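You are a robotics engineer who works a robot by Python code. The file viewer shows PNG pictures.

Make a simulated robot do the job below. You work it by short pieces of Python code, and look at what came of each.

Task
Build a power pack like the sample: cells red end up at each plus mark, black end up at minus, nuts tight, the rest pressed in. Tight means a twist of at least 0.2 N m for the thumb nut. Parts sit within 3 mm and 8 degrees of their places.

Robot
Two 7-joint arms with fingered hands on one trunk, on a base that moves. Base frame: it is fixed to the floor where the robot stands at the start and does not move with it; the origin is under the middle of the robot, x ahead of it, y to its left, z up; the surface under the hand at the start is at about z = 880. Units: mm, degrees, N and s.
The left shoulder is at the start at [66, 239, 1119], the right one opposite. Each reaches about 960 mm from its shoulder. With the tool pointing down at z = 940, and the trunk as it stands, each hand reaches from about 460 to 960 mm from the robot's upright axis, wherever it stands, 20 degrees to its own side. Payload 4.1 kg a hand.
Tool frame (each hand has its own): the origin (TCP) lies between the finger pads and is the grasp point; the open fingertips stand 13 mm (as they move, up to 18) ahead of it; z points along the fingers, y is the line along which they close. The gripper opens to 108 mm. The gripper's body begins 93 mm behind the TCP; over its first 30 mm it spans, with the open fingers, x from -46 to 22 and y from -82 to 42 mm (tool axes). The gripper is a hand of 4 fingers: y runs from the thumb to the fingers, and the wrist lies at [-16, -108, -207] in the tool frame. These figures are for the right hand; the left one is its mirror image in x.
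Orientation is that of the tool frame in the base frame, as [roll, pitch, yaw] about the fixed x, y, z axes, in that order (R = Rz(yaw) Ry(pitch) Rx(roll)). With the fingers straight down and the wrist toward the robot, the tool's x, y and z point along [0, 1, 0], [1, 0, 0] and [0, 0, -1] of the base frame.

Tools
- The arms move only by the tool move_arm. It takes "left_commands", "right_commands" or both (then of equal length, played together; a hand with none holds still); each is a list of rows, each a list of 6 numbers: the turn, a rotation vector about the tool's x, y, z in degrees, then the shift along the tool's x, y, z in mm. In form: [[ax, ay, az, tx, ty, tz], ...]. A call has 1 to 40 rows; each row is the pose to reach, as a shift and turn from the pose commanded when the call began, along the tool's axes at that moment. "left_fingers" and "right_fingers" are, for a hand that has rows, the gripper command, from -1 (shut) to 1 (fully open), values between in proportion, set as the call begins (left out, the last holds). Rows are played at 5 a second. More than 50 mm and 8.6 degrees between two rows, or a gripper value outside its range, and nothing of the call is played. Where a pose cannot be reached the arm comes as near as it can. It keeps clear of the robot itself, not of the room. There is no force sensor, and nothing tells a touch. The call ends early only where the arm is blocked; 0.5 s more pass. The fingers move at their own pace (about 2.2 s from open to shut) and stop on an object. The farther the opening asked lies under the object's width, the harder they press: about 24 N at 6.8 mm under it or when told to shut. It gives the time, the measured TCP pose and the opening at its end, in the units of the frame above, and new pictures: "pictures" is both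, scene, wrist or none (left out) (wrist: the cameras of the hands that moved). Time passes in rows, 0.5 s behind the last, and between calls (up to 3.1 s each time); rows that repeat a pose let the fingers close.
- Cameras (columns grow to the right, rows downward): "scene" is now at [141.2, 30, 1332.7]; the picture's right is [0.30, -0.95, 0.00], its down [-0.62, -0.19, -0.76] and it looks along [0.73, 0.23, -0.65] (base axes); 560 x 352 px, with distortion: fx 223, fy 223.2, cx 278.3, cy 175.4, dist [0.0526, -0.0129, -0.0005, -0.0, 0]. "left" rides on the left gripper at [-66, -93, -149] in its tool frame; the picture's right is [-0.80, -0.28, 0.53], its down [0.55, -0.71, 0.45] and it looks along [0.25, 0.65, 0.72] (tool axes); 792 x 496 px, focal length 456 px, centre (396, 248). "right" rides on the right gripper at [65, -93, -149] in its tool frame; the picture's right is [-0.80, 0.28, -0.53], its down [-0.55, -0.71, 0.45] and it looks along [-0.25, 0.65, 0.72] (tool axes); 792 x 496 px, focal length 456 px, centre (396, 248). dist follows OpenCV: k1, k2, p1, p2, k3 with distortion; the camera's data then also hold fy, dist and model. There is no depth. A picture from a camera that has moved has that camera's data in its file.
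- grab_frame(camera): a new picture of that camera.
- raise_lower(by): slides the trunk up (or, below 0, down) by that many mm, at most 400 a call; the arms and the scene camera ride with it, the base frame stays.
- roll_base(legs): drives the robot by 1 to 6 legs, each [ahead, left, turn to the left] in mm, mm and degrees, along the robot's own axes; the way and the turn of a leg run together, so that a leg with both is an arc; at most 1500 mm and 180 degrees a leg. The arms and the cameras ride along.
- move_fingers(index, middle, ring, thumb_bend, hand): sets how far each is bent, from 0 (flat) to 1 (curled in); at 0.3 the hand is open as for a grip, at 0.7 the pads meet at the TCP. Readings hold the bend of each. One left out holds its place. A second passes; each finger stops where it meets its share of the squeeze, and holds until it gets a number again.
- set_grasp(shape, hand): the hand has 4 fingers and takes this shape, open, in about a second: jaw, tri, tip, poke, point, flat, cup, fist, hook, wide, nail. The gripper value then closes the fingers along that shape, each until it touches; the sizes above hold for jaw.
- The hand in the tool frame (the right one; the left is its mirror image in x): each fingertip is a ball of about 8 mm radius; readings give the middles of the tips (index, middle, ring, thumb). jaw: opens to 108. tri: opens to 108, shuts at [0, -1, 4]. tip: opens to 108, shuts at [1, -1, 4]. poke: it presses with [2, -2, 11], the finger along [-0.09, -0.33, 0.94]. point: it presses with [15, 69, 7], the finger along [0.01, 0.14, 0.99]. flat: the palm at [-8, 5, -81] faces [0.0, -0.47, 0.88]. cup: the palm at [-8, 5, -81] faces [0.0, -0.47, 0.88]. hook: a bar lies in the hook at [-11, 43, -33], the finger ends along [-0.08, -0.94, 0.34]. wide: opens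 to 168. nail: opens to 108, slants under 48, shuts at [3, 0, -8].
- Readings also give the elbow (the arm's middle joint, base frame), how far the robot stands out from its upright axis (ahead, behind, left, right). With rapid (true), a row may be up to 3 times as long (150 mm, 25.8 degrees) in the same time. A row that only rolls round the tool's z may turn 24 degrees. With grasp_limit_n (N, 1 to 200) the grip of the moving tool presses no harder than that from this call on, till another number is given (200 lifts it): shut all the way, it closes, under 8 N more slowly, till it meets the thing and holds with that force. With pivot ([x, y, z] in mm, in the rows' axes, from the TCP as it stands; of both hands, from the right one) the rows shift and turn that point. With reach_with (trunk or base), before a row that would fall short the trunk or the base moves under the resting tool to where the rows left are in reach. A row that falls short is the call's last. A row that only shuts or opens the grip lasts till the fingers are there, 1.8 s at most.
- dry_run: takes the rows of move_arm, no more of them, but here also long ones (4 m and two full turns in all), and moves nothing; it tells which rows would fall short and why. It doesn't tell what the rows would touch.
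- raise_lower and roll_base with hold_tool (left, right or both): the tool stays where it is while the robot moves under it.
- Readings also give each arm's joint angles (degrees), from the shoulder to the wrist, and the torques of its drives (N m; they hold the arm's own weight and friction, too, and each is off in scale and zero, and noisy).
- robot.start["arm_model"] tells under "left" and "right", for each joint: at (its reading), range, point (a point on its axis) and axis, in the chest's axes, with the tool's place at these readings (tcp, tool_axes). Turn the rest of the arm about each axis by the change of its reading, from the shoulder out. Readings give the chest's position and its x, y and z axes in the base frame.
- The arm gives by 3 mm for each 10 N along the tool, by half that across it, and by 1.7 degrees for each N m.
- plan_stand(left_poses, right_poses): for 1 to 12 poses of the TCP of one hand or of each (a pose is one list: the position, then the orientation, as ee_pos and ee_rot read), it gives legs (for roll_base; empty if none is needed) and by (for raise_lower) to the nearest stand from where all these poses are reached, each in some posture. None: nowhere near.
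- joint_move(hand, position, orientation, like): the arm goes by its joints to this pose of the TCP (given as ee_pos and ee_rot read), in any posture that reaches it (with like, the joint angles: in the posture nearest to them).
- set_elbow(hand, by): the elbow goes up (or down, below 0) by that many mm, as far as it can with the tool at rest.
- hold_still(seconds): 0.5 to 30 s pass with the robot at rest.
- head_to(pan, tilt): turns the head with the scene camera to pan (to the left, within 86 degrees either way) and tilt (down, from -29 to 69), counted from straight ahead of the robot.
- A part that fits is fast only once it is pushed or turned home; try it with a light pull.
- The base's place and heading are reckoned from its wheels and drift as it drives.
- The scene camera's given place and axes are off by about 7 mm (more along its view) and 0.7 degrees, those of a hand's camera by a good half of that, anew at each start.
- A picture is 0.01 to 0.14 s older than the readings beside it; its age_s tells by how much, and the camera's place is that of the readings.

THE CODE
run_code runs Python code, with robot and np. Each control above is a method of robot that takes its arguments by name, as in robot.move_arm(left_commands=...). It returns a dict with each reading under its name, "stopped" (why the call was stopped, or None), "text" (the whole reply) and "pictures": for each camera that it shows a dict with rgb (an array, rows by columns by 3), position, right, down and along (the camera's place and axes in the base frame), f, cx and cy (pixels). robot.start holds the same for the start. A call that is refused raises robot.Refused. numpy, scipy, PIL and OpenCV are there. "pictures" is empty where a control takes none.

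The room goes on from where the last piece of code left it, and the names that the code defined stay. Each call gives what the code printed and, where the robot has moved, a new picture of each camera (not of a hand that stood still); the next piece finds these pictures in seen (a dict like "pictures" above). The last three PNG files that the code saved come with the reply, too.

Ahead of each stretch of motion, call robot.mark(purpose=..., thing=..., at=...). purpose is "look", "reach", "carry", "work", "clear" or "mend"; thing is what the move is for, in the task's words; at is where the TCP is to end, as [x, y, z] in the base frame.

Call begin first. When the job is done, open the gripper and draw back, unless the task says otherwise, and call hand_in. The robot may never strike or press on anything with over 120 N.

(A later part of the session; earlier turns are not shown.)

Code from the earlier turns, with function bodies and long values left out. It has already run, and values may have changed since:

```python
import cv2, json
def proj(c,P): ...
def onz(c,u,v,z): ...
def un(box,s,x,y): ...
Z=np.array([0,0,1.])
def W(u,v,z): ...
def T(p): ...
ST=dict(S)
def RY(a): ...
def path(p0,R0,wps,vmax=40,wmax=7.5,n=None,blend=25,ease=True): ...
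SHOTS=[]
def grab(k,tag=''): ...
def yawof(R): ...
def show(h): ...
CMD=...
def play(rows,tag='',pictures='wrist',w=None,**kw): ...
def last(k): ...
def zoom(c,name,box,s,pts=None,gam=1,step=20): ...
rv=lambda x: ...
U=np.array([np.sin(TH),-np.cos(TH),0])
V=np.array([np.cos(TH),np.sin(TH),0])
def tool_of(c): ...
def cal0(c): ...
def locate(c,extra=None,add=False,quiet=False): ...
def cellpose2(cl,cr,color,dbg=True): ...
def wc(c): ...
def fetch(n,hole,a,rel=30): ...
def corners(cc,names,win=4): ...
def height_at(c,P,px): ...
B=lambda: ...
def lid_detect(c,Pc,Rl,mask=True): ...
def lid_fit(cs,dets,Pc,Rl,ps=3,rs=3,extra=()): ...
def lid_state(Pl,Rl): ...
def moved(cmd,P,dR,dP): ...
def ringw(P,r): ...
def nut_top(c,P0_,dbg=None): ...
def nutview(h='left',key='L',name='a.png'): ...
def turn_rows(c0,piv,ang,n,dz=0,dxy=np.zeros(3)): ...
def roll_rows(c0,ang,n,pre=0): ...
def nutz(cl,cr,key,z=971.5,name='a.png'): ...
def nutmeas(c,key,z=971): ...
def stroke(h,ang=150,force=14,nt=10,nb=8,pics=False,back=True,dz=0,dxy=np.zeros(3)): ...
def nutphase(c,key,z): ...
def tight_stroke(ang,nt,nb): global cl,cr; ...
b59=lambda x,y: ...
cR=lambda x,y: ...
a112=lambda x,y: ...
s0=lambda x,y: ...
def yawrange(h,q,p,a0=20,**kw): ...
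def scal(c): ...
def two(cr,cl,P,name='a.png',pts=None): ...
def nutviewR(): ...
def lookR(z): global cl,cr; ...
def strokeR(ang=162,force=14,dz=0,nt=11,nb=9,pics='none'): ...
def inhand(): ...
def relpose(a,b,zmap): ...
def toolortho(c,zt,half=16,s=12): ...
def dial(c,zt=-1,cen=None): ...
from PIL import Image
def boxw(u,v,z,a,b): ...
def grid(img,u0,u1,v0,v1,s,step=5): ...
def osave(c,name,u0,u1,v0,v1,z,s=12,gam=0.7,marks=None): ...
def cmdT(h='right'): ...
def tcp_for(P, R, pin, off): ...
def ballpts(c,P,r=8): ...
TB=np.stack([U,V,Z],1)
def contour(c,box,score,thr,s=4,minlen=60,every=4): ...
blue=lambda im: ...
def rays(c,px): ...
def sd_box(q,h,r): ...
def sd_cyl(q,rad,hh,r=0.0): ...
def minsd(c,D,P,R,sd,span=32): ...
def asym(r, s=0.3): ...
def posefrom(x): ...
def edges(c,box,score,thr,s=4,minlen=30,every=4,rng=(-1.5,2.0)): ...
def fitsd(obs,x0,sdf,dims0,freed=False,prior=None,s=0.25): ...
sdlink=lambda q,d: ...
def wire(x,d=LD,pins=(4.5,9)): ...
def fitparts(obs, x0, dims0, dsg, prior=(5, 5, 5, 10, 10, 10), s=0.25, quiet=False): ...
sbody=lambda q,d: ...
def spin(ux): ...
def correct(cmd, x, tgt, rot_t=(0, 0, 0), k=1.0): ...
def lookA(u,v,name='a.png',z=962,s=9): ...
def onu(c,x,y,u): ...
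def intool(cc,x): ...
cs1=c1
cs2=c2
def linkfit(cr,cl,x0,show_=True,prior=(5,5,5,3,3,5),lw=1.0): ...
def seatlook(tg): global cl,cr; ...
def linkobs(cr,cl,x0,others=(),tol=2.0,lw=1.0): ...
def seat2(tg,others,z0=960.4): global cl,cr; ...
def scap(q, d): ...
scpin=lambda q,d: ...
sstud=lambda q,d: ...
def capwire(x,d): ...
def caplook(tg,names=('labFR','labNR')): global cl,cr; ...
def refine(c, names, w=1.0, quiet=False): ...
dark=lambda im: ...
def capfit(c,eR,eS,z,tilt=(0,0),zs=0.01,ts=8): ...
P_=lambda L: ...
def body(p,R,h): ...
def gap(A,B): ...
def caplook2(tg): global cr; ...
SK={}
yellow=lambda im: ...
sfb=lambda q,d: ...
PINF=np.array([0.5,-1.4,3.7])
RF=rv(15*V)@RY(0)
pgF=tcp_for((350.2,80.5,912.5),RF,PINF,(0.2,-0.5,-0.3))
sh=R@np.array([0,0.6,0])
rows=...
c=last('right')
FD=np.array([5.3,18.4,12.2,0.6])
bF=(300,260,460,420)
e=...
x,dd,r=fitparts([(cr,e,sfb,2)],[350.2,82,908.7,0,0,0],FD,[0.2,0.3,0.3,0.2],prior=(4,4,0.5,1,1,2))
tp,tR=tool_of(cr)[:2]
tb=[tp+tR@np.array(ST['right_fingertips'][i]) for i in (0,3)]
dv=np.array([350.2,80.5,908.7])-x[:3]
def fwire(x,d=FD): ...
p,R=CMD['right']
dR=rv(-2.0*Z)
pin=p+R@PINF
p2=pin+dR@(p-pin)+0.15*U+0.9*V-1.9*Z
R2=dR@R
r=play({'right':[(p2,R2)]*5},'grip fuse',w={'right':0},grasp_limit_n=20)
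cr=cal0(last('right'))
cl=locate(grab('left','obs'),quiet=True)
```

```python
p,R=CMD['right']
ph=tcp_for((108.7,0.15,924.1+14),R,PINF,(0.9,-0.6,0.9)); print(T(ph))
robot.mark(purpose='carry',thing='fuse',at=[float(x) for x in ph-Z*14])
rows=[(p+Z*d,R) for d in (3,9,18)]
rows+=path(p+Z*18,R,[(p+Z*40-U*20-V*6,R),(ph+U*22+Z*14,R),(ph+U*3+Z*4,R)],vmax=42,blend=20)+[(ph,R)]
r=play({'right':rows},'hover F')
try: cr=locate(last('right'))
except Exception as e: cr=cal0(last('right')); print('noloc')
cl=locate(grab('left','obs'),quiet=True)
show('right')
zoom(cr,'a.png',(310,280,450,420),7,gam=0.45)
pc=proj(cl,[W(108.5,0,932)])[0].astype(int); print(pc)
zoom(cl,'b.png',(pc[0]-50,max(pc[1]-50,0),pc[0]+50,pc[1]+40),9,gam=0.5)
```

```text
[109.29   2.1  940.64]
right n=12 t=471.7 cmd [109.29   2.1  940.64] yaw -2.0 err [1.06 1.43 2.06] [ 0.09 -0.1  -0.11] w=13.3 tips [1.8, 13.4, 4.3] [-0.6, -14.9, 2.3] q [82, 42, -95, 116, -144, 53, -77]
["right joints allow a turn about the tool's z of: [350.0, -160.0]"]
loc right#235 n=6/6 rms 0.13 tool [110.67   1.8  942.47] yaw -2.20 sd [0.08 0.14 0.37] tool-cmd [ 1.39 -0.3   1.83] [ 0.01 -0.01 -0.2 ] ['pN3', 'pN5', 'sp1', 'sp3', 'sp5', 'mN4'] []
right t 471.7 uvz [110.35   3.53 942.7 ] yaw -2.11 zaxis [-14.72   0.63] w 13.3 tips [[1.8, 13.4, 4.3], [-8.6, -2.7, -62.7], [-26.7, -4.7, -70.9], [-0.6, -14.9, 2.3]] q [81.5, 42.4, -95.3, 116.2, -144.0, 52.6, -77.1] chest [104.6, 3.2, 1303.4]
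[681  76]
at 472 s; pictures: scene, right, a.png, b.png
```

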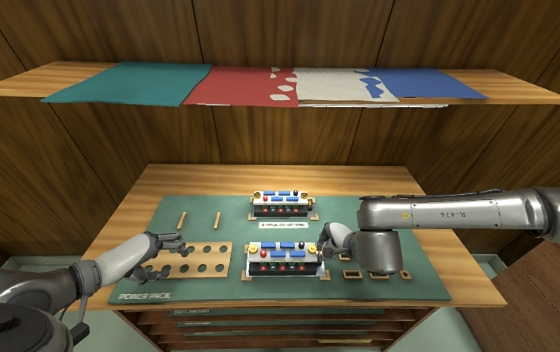

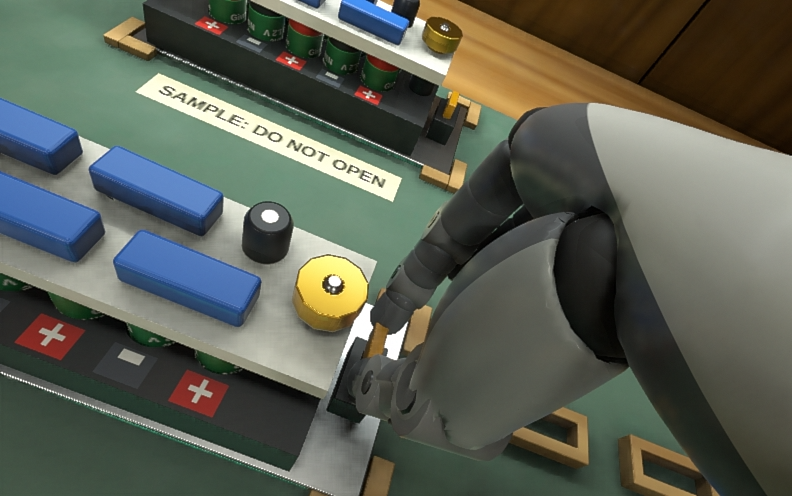

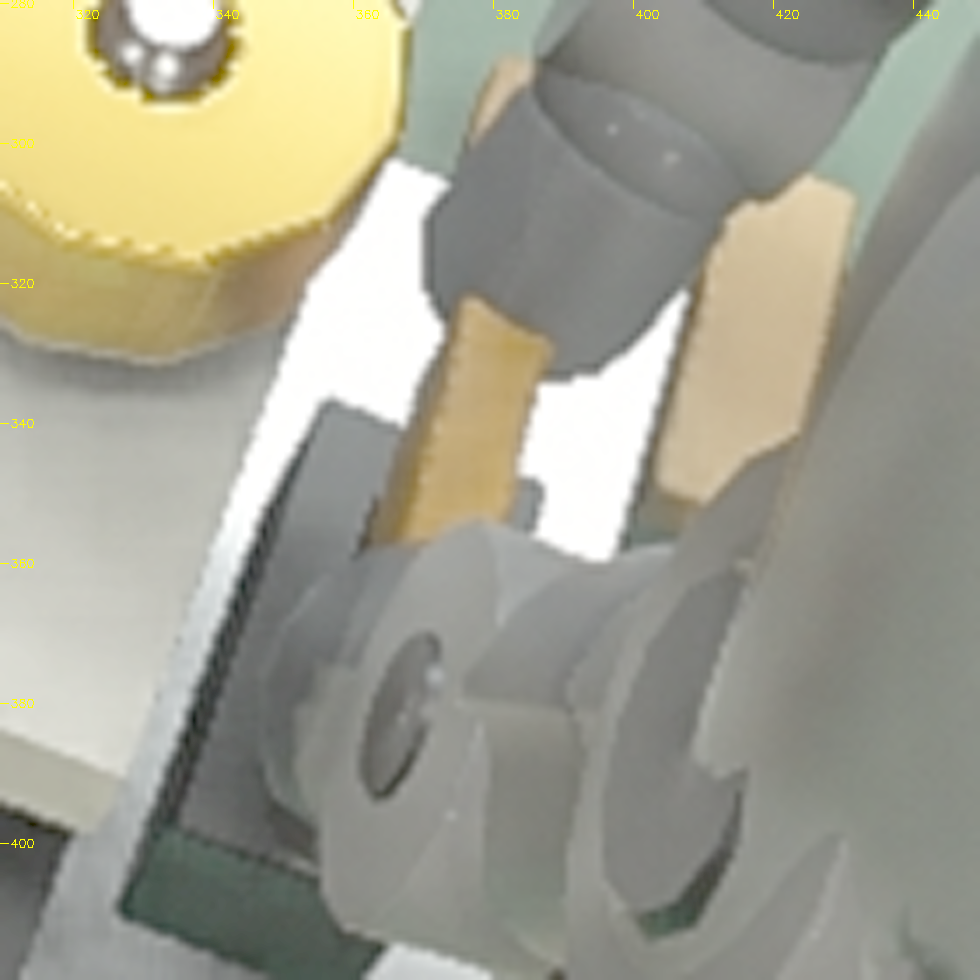

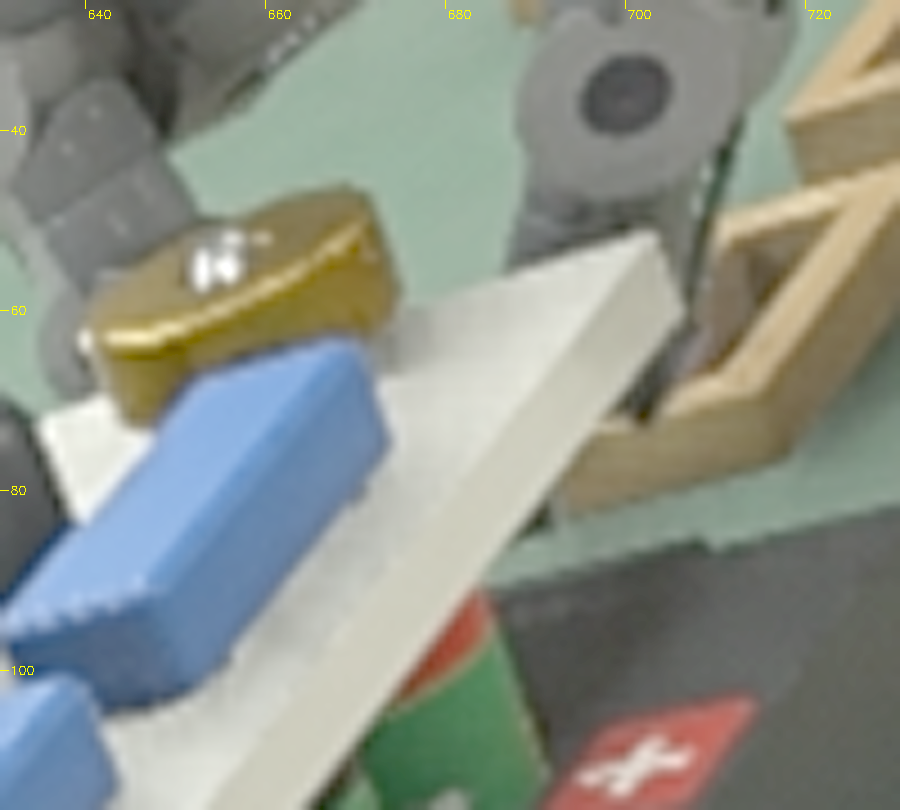

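```python
c=last('right'); cr=locate(c,extra=corners(cr,['labFR','labNR','labFL','labNL'])); cr=refine(cr,'BCD')
cg=[s_ for s_ in SHOTS if s_.get('tag')=='grip fuse'][-1]
bG=(350,312,400,366)
zoom(cg,'a.png',bG,18,gam=0.5,step=10); zoom(cr,'b.png',bG,18,gam=0.5,step=10)
zoom(cr,'c.png',(310,310,410,430),8,proj(cr,list(SK.values())),gam=0.45)
```

```text
labFR [402.06 178.08] [-0.62 -0.29]
labNR [393.   201.96] [-0.72 -0.38]
labFL [158.57  72.61] [-0.34  0.02]
labNL [134.61  91.44] [ 0.43 -0.01]
loc right#235 n=10/10 rms 0.24 tool [110.79   1.66 942.81] yaw -2.22 sd [0.08 0.13 0.32] tool-cmd [ 1.5  -0.44  2.16] [-0.05 -0.02 -0.22] ['pN3', 'pN5', 'sp1', 'sp3', 'sp5', 'mN4', 'labFR', 'labNR', 'labFL', 'labNL'] []
shift [ 0.1  -0.15 -0.08] tool [110.9    1.51 942.72]
at 472 s; pictures: a.png, b.png, c.png
```

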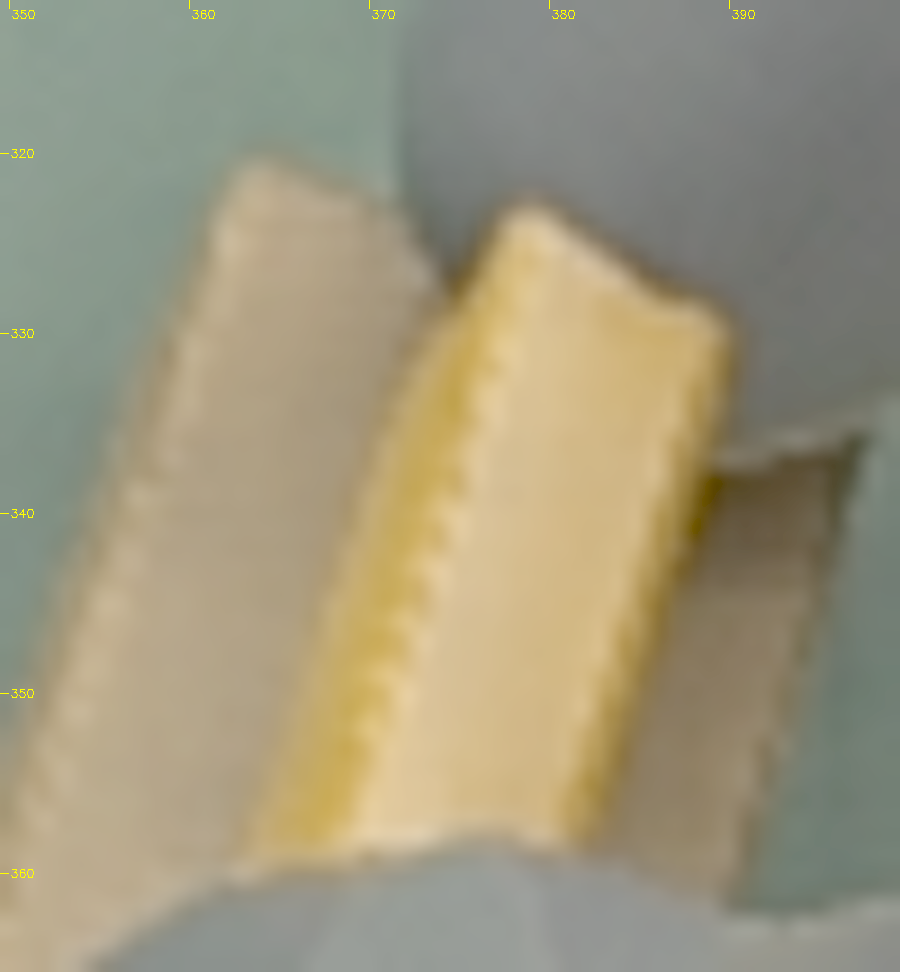

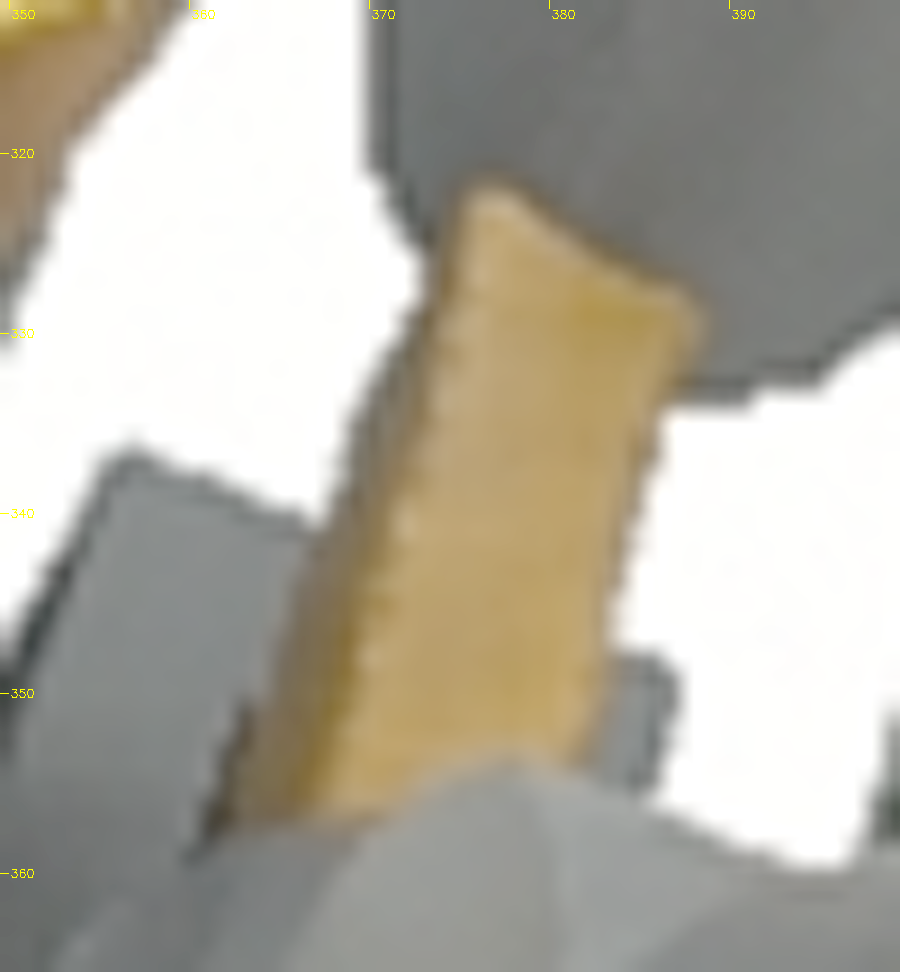

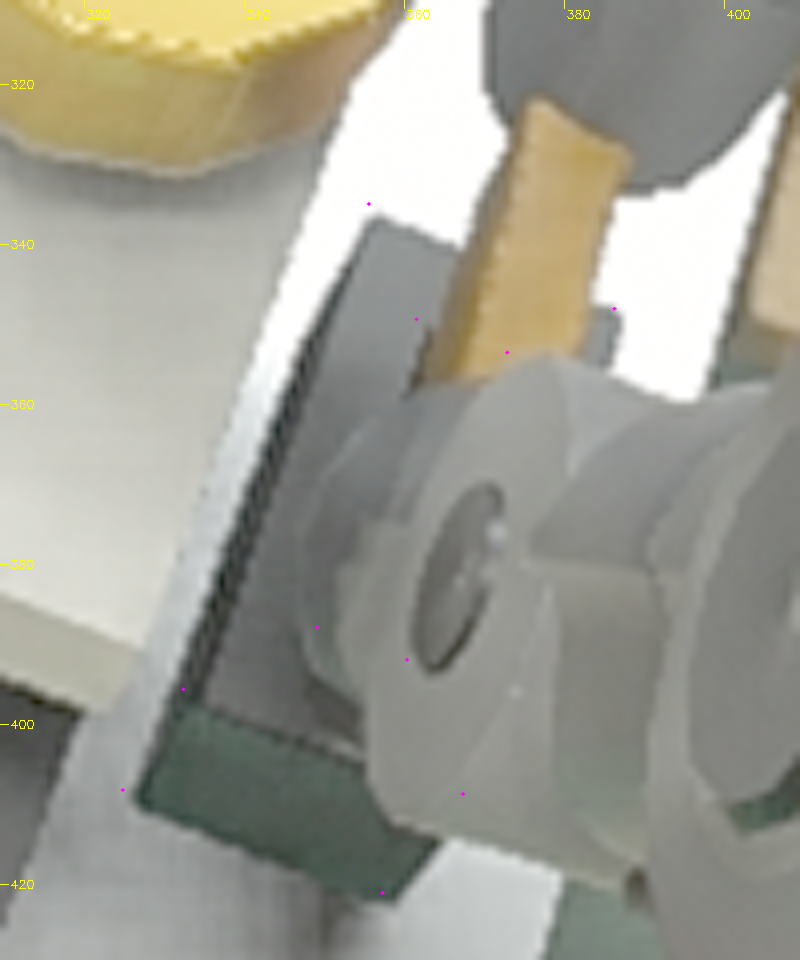

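```python
G=lambda L:np.array([un(bG,18,*a) for a in L])
e=G([(470,190),(495,183),(695,300),(706,325),(668,410),(642,505),(615,620),(597,735),(440,262),(410,318),(365,385),(335,480),(298,590),(265,690),(233,800)])
eg=G([(515,203),(540,203),(718,318),(732,345),(712,470),(680,580),(645,700),(610,820),(478,255),(440,320),(395,385),(355,500),(312,630),(272,750),(245,840)])
cg0=cal0(cg)
xg,_,r=fitparts([(cg0,eg,sfb,2)],[351.6,83,909.2,0,0,0],FD,[0]*4,prior=(4,4,0.3,2,3,3)); print(intool(cg0,xg))
x,_,r=fitparts([(cr,e,sfb,2)],[109.5,0.2,935.2,0,0,0],FD,[0]*4,prior=(4,4,0.4,2,4,4)); print(np.round(r,2),intool(cr,x))
bs=(310,310,410,430)
cs_=[onz(cr,*un(bs,8,*a),914.4) for a in [(373,214),(623,312),(187,700)]]
print([np.round(T(a),2) for a in cs_])
print('socket centre', T((cs_[1]+cs_[2])/2))
P,R=posefrom(x); print('blade tip',T(P-R[:,2]*13.5))
zoom(cr,'b.png',bG,18,proj(cr,fwire(x)),gam=0.5,step=10)
s=grab('scene','sc'); zoom(s,'a.png',(295,225,355,285),15,gam=0.6,step=10)
```

```text
fit [351.2   84.23 909.22  -0.3    2.83   1.04] dims [ 5.3 18.4 12.2  0.6] sd [0.06 0.57 0.3  1.94 0.59 0.83] inl 14 / 15
[ 0.29 -0.06  7.28]
fit [108.05   1.07 935.23  -0.61   0.44   1.87] dims [ 5.3 18.4 12.2  0.6] sd [0.09 0.68 0.4  1.91 0.6  0.95] inl 15 / 15
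[ 0.24 -0.15 -0.2   0.18 -0.14 -0.15 -0.07  0.19 -0.04 -0.13 -0.06 -0.09  0.    0.07  0.05] [ 0.8  -0.54  7.96]
[array([101.56,  14.31, 914.4 ]), array([116.68,  14.44, 914.4 ]), array([101.05, -14.97, 914.4 ])]
socket centre [108.87  -0.26 914.4 ]
blade tip [107.95   0.93 921.74]
at 472 s; pictures: b.png, a.png
```

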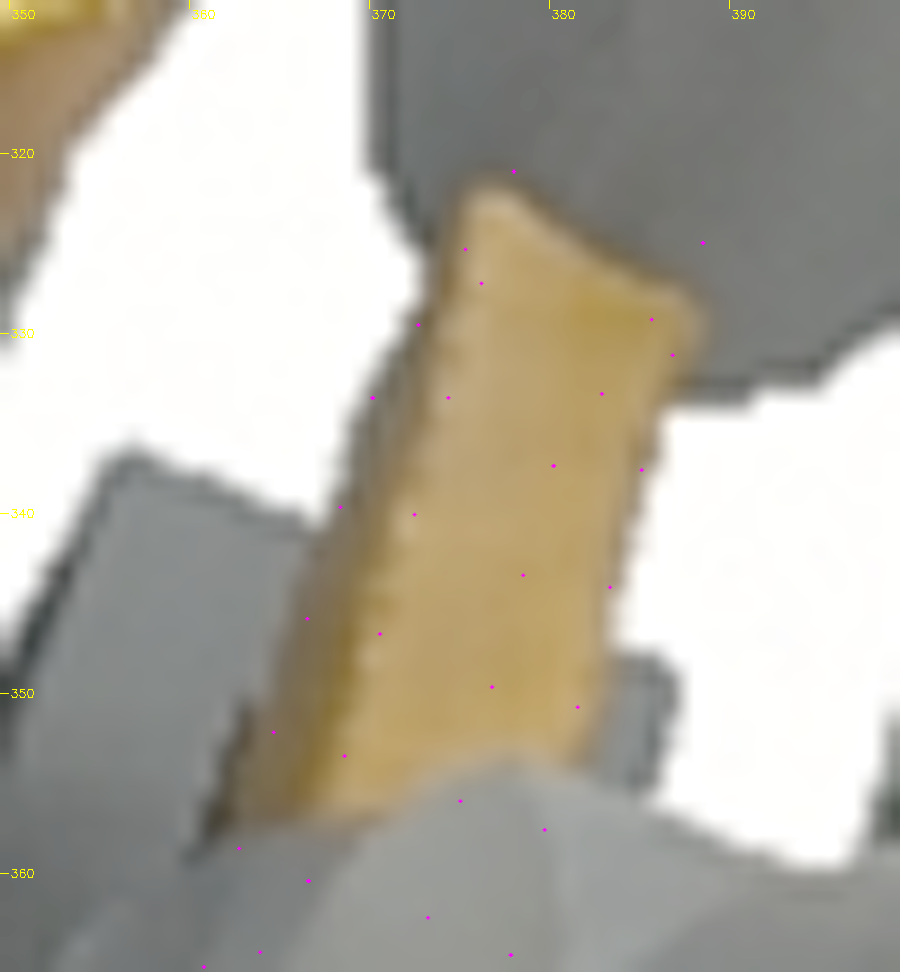

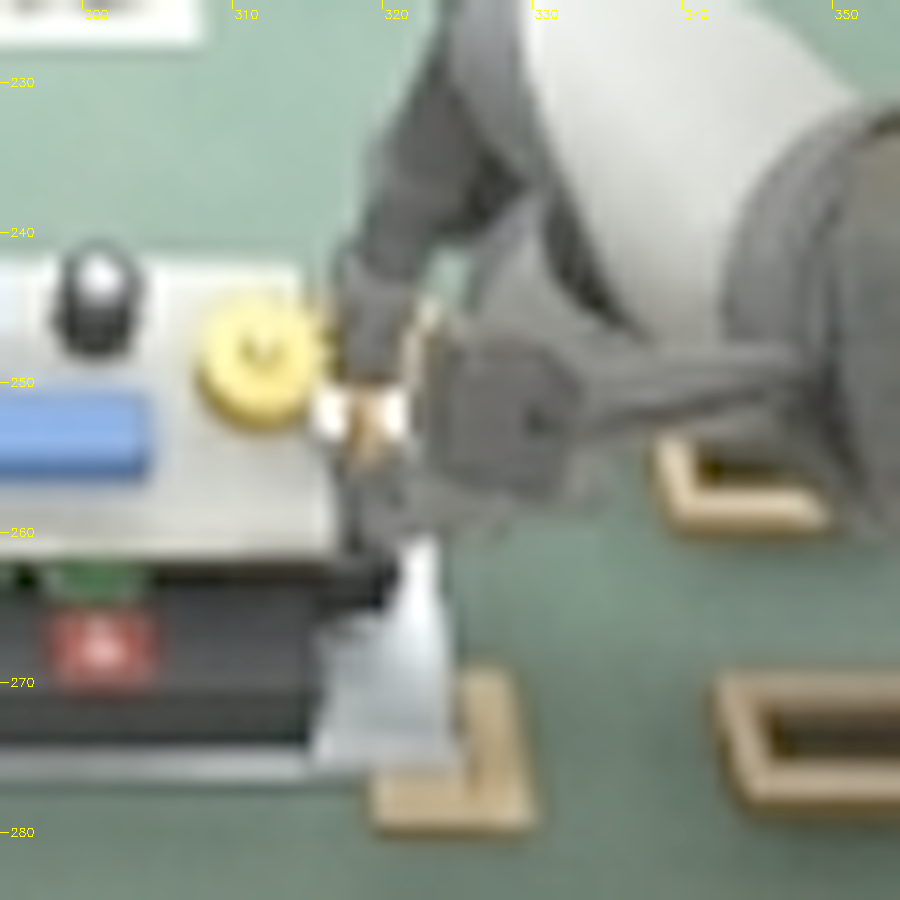

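```python
xF=x.copy(); xF[1]=0.85
pe,Re=correct(CMD['right'],xF,[108.8,-0.15,920.6],(-0.6,0.8,0))
print(T(pe),yawof(Re))
r=play({'right':[(pe+Z*d,Re) for d in (11,8.5,6.5,4.5,3.5)]},'F in')
def fuselook():
    global cr
    c=last('right'); cr=locate(c,quiet=True); cr=locate(c,extra=corners(cr,['labFR','labNR'])); cr=refine(cr,'BCD')
    zoom(cr,'a.png',bG,18,proj(cr,fwire([108.75,-0.1,920.5,0,0,0])),gam=0.5,step=10)
    zoom(cr,'b.png',(310,300,410,420),8,proj(cr,list(SK.values())),gam=0.45)
    print(ST['right_joint torques'])
fuselook()
```

```text
[110.11   1.06 926.  ] -3.874875415232029
right n=5 t=473.1 cmd [110.11   1.06 929.5 ] yaw -3.9 err [0.24 1.53 5.6 ] [0.31 0.13 0.21] w=13.4 tips [1.8, 13.4, 4.3] [-0.6, -14.9, 2.3] q [80, 42, -95, 116, -146, 54, -76]
["right joints allow a turn about the tool's z of: [350.0, -160.0]"]
labFR [401.08 166.18] [-0.64 -0.15]
labNR [392.72 190.28] [-0.93 -0.48]
loc right#238 n=8/8 rms 0.26 tool [111.12   0.59 933.76] yaw -3.71 sd [0.08 0.13 0.32] tool-cmd [ 1.01 -0.46  4.26] [0.08 0.11 0.16] ['pN3', 'pN5', 'sp1', 'sp3', 'sp5', 'mN4', 'labFR', 'labNR'] []
shift [ 0.11 -0.16 -0.05] tool [111.24   0.44 933.71]
[18.01, 6.06, 6.41, 2.56, 0.39, -0.13, 0.04]
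at 473 s; pictures: scene, right, a.png, b.png
```

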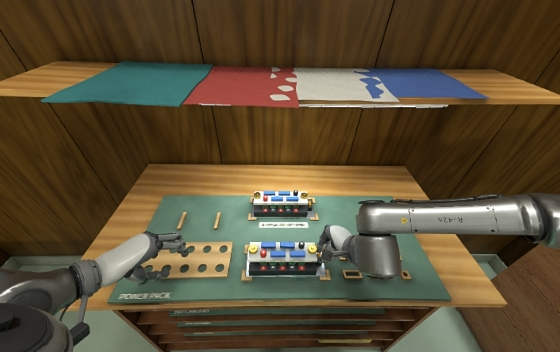

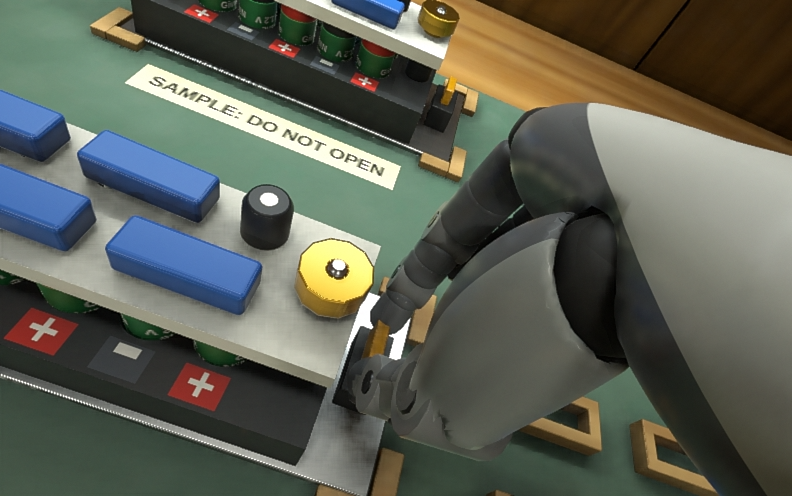

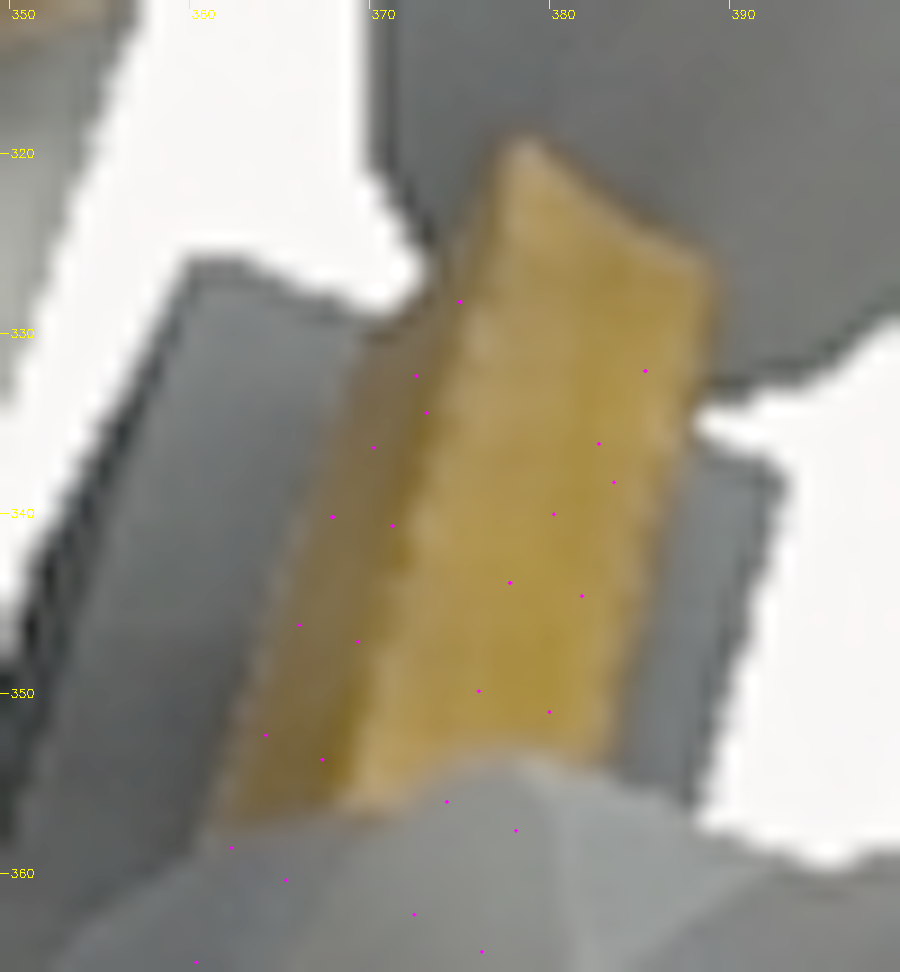

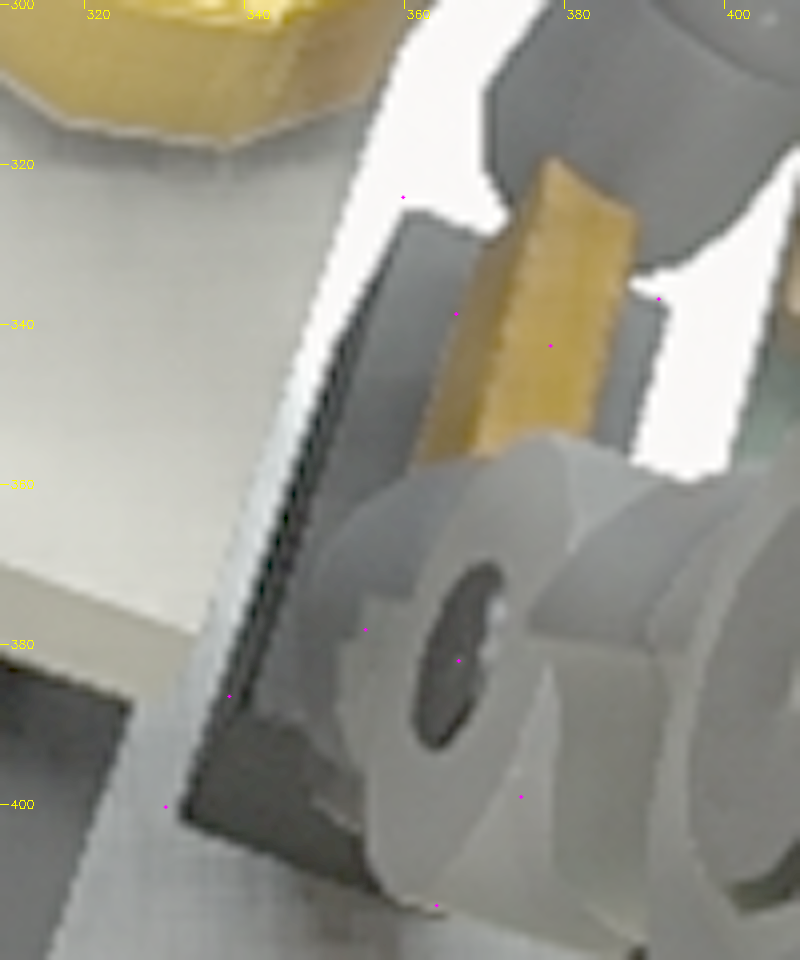

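```python
crB=cr
e=G([(505,140),(530,133),(712,265),(720,300),(695,420),(668,540),(642,650),(618,755),(470,235),(410,300),(365,350),(335,430),(298,540),(262,660),(230,760),(208,830)])
x,_,r=fitparts([(cr,e,sfb,2)],[108.4,0.2,927.2,0,0,0],FD,[0]*4,prior=(4,4,0.5,4,8,4)); print(np.round(r,2),intool(cr,x))
bs=(310,300,410,420)
cs_=[onz(cr,*un(bs,8,*a),914.4) for a in [(404,208),(669,309),(236,708)]]
print([np.round(T(a),2) for a in cs_]); print('socket centre', T((cs_[1]+cs_[2])/2))
P,R=posefrom(x); print('blade tip',T(P-R[:,2]*13.0),'top',T(P+R[:,2]*6))
zoom(cr,'a.png',bG,18,proj(cr,fwire(x)),gam=0.5,step=10)
osave(cs2,'b.png',95,122,-20,20,914.5,24,gam=0.4); osave(cs1,'c.png',95,122,-20,20,914.5,24,gam=0.4);
```

```text
fit [108.28   0.43 927.28  -4.9    5.49   0.66] dims [ 5.3 18.4 12.2  0.6] sd [0.09 0.51 0.5  2.91 0.61 0.93] inl 15 / 16
[ 0.29 -0.04 -0.4  -0.05  0.03  0.06  0.07  0.09 -0.37 -0.19 -0.06 -0.2  -0.06  0.    0.09  0.14] [ 1.13 -0.2   6.98]
[array([101.38,  14.22, 914.4 ]), array([116.85,  14.08, 914.4 ]), array([101.18, -14.96, 914.4 ])]
socket centre [109.01  -0.44 914.4 ]
blade tip [107.05  -0.69 914.39] top [108.85   0.94 933.24]
at 473 s; pictures: a.png, b.png, c.png
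```

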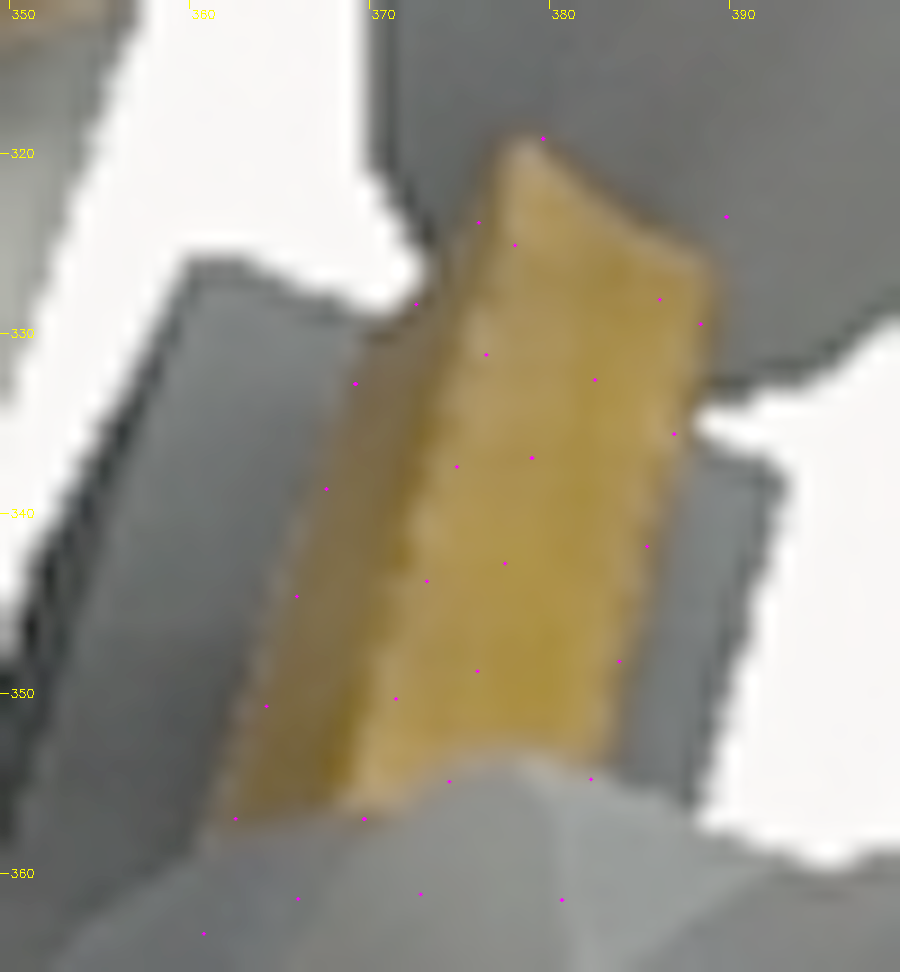

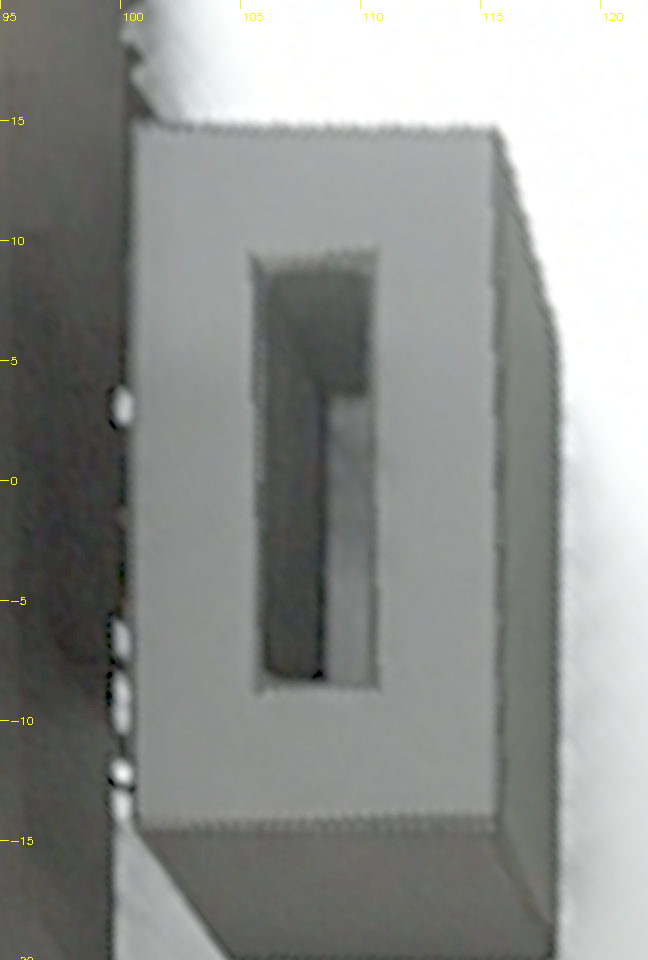

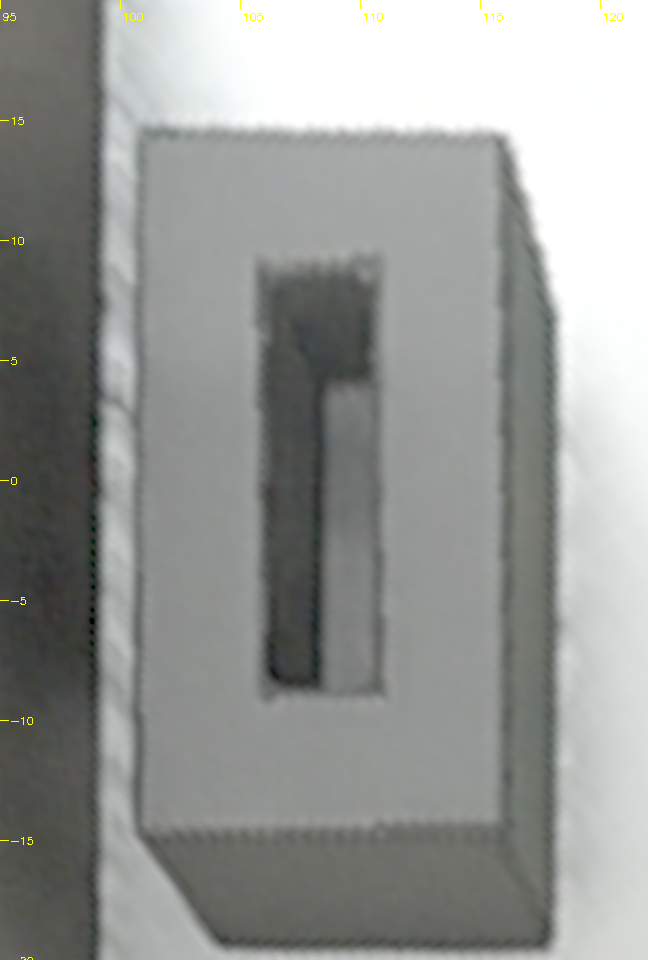

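```python
robot.mark(purpose='mend',thing='fuse',at=[float(a) for a in pe])
p,R=CMD['right']
# pose the fuse would have with the arm unloaded
xU=np.array([108.3,0.3,927.28-3.0,-1.0,5.0,0.4])
pe,Re=correct(CMD['right'],xU,[109.0,-0.3,920.6],(-1.0,0.3,0))
print(T(pe),yawof(Re),np.round(TB.T@Re[:,2],3))
r=play({'right':[(p+Z*4.5,R),(pe+Z*9.5,Re),(pe+Z*9.5,Re)]},'F hover2')
fuselook()
```

```text
[110.38   0.45 925.95] -4.22178443039849 [-0.18  0.02 -0.98]
right n=3 t=473.9 cmd [110.38   0.45 935.45] yaw -4.2 err [-0.78  1.75  2.25] [0.09 0.23 0.07] w=13.0 tips [1.8, 13.4, 4.3] [-0.6, -14.9, 2.3] q [83, 40, -96, 116, -144, 59, -75]
["right joints allow a turn about the tool's z of: [340.0, -160.0]"]
labFR [394.42 164.23] [-0.64 -0.07]
labNR [386.05 188.31] [-0.75 -0.72]
loc right#239 n=7/7 rms 0.26 tool [110.66  -0.51 936.92] yaw -4.26 sd [0.08 0.12 0.33] tool-cmd [ 0.28 -0.96  1.46] [-0.03  0.11 -0.04] ['pN3', 'pN5', 'sp3', 'sp5', 'mN4', 'labFR', 'labNR'] []
shift [ 0.12 -0.09 -0.11] tool [110.78  -0.61 936.81]
[20.82, 6.44, 8.78, 1.75, 0.13, -0.06, 0.02]
at 474 s; pictures: scene, right, a.png, b.png
```

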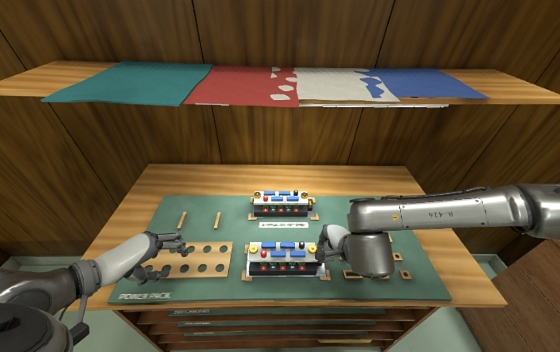

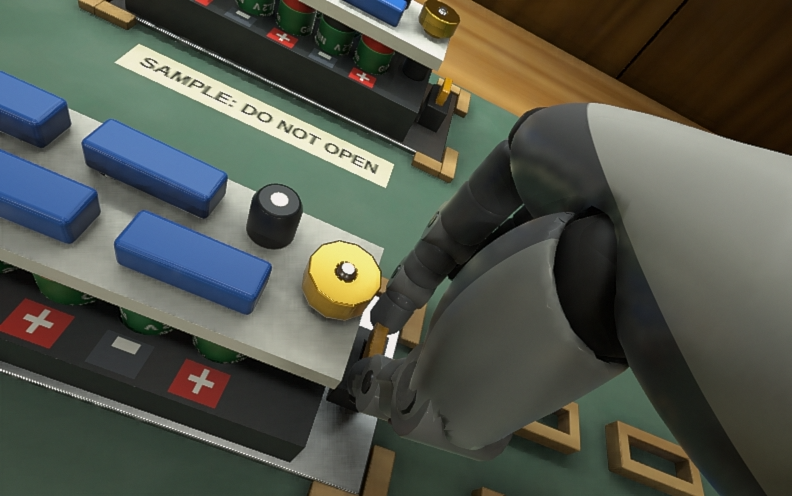

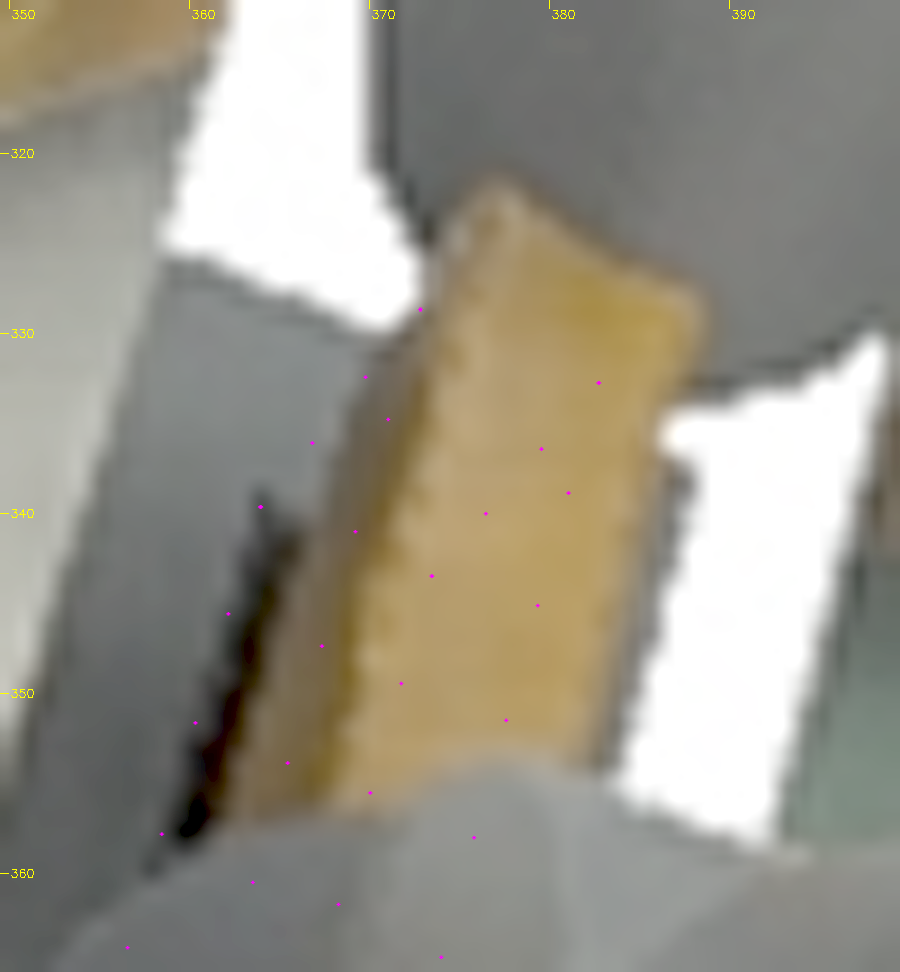

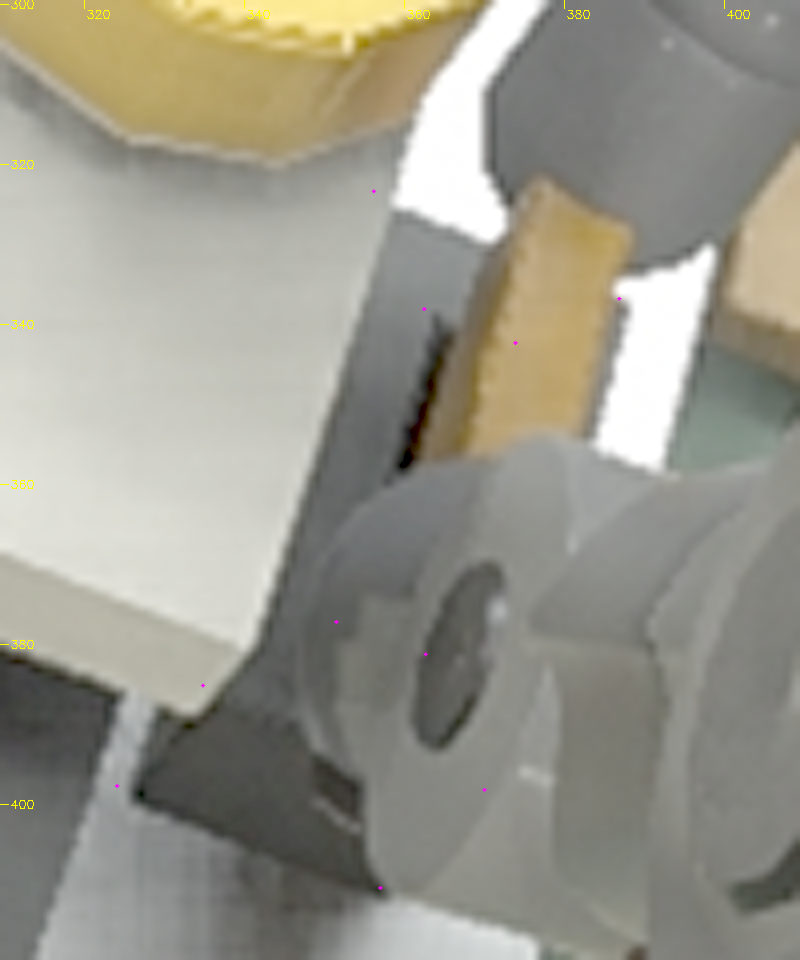

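```python
e=G([(475,190),(502,178),(695,298),(708,330),(672,410),(645,505),(620,620),(592,740),(432,265),(400,335),(362,390),(335,470),(300,570),(268,665),(235,760),(215,820)])
x,_,r=fitparts([(cr,e,sfb,2)],[108.8,-0.8,929.2,0,-1,0],FD,[0]*4,prior=(4,4,0.4,2,8,4)); print(np.round(r,2),intool(cr,x))
sl=onz(cr,*G([(262,485)])[0],914.5); sl2=onz(cr,*G([(170,840)])[0],914.5); sr=onz(cr,*G([(700,470)])[0],914.4); sr2=onz(cr,*G([(620,770)])[0],914.4); sf=onz(cr,*G([(260,283)])[0],914.4)
print('slot FL',T(sl),'left edge',T(sl2),'socket FR',T(sr),T(sr2),'far edge',T(sf))
P,R=posefrom(x); print('blade tip',T(P-R[:,2]*13.0),'top',T(P+R[:,2]*6))
zoom(cr,'a.png',bG,18,proj(cr,fwire(x)),gam=0.5,step=10)
```

```text
fit [108.39  -0.37 929.22  -0.36  -2.64  -1.3 ] dims [ 5.3 18.4 12.2  0.6] sd [0.11 0.65 0.4  1.95 0.59 0.85] inl 16 / 16
[ 0.15 -0.2  -0.38  0.09 -0.18 -0.16  0.02  0.16  0.01 -0.27 -0.11 -0.08 -0.02  0.01  0.06  0.07] [0.94 0.02 7.9 ]
slot FL [106.45   9.41 914.5 ] left edge [106.8   -0.02 914.5 ] socket FR [116.87  14.36 914.4 ] [116.84   6.01 914.4 ] far edge [104.97  14.53 914.4 ]
blade tip [108.99  -0.46 916.23] top [108.11  -0.33 935.21]
at 474 s; pictures: a.png
```

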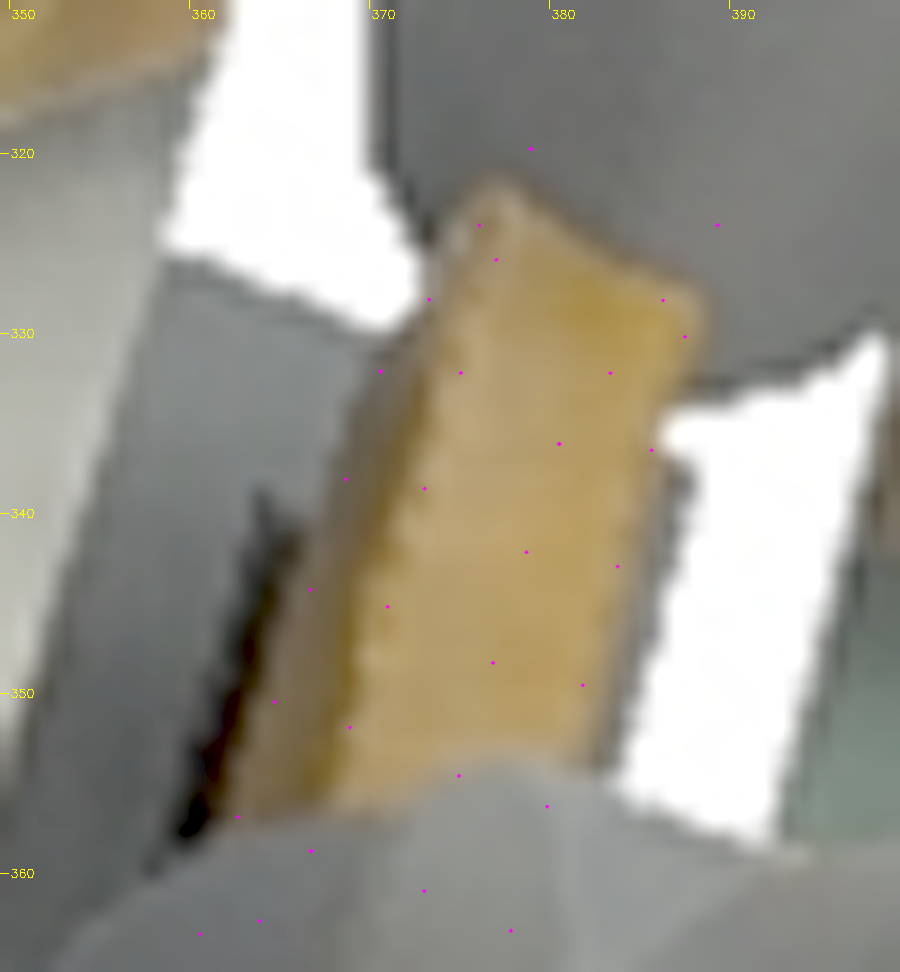

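```python
i0=[i for i,s_ in enumerate(SHOTS) if s_.get('tag')=='at fuse'][-1]; i1=[i for i,s_ in enumerate(SHOTS) if s_.get('tag')=='grip fuse'][-1]
l0=locate(SHOTS[i0+1],quiet=True); l1=locate(SHOTS[i1+1],quiet=True)
bb=(678,0,718,32)
w0=fwire([350.2,80.3,908.9,0,0,0])
zoom(l0,'a.png',bb,24,proj(l0,w0),gam=0.6,step=10); zoom(l1,'b.png',bb,24,proj(l1,w0),gam=0.6,step=10)
r0=cal0(SHOTS[i0])
print('block FL before',T(onz(r0,*un(bF,6,396,373),902.7)),T(tool_of(r0)[0]))
print('block FL gripped',T(onz(cg0,*un(bF,6,383,365),902.7)),T(tool_of(cg0)[0]))
im=cr['rgb'][312:366,350:400].astype(np.float32); y=(im[...,0]-im[...,2]); y=np.clip(y/40,0,1)*255
Image.fromarray(cv2.resize(y,None,fx=18,fy=18,interpolation=cv2.INTER_CUBIC).clip(0,255).astype(np.uint8)).save('c.png')
```

```text
block FL before [343.67  96.53 902.7 ] [352.9   83.   917.84]
block FL gripped [343.4   97.19 902.7 ] [353.35  84.2  916.18]
at 474 s; pictures: a.png, b.png, c.png
```

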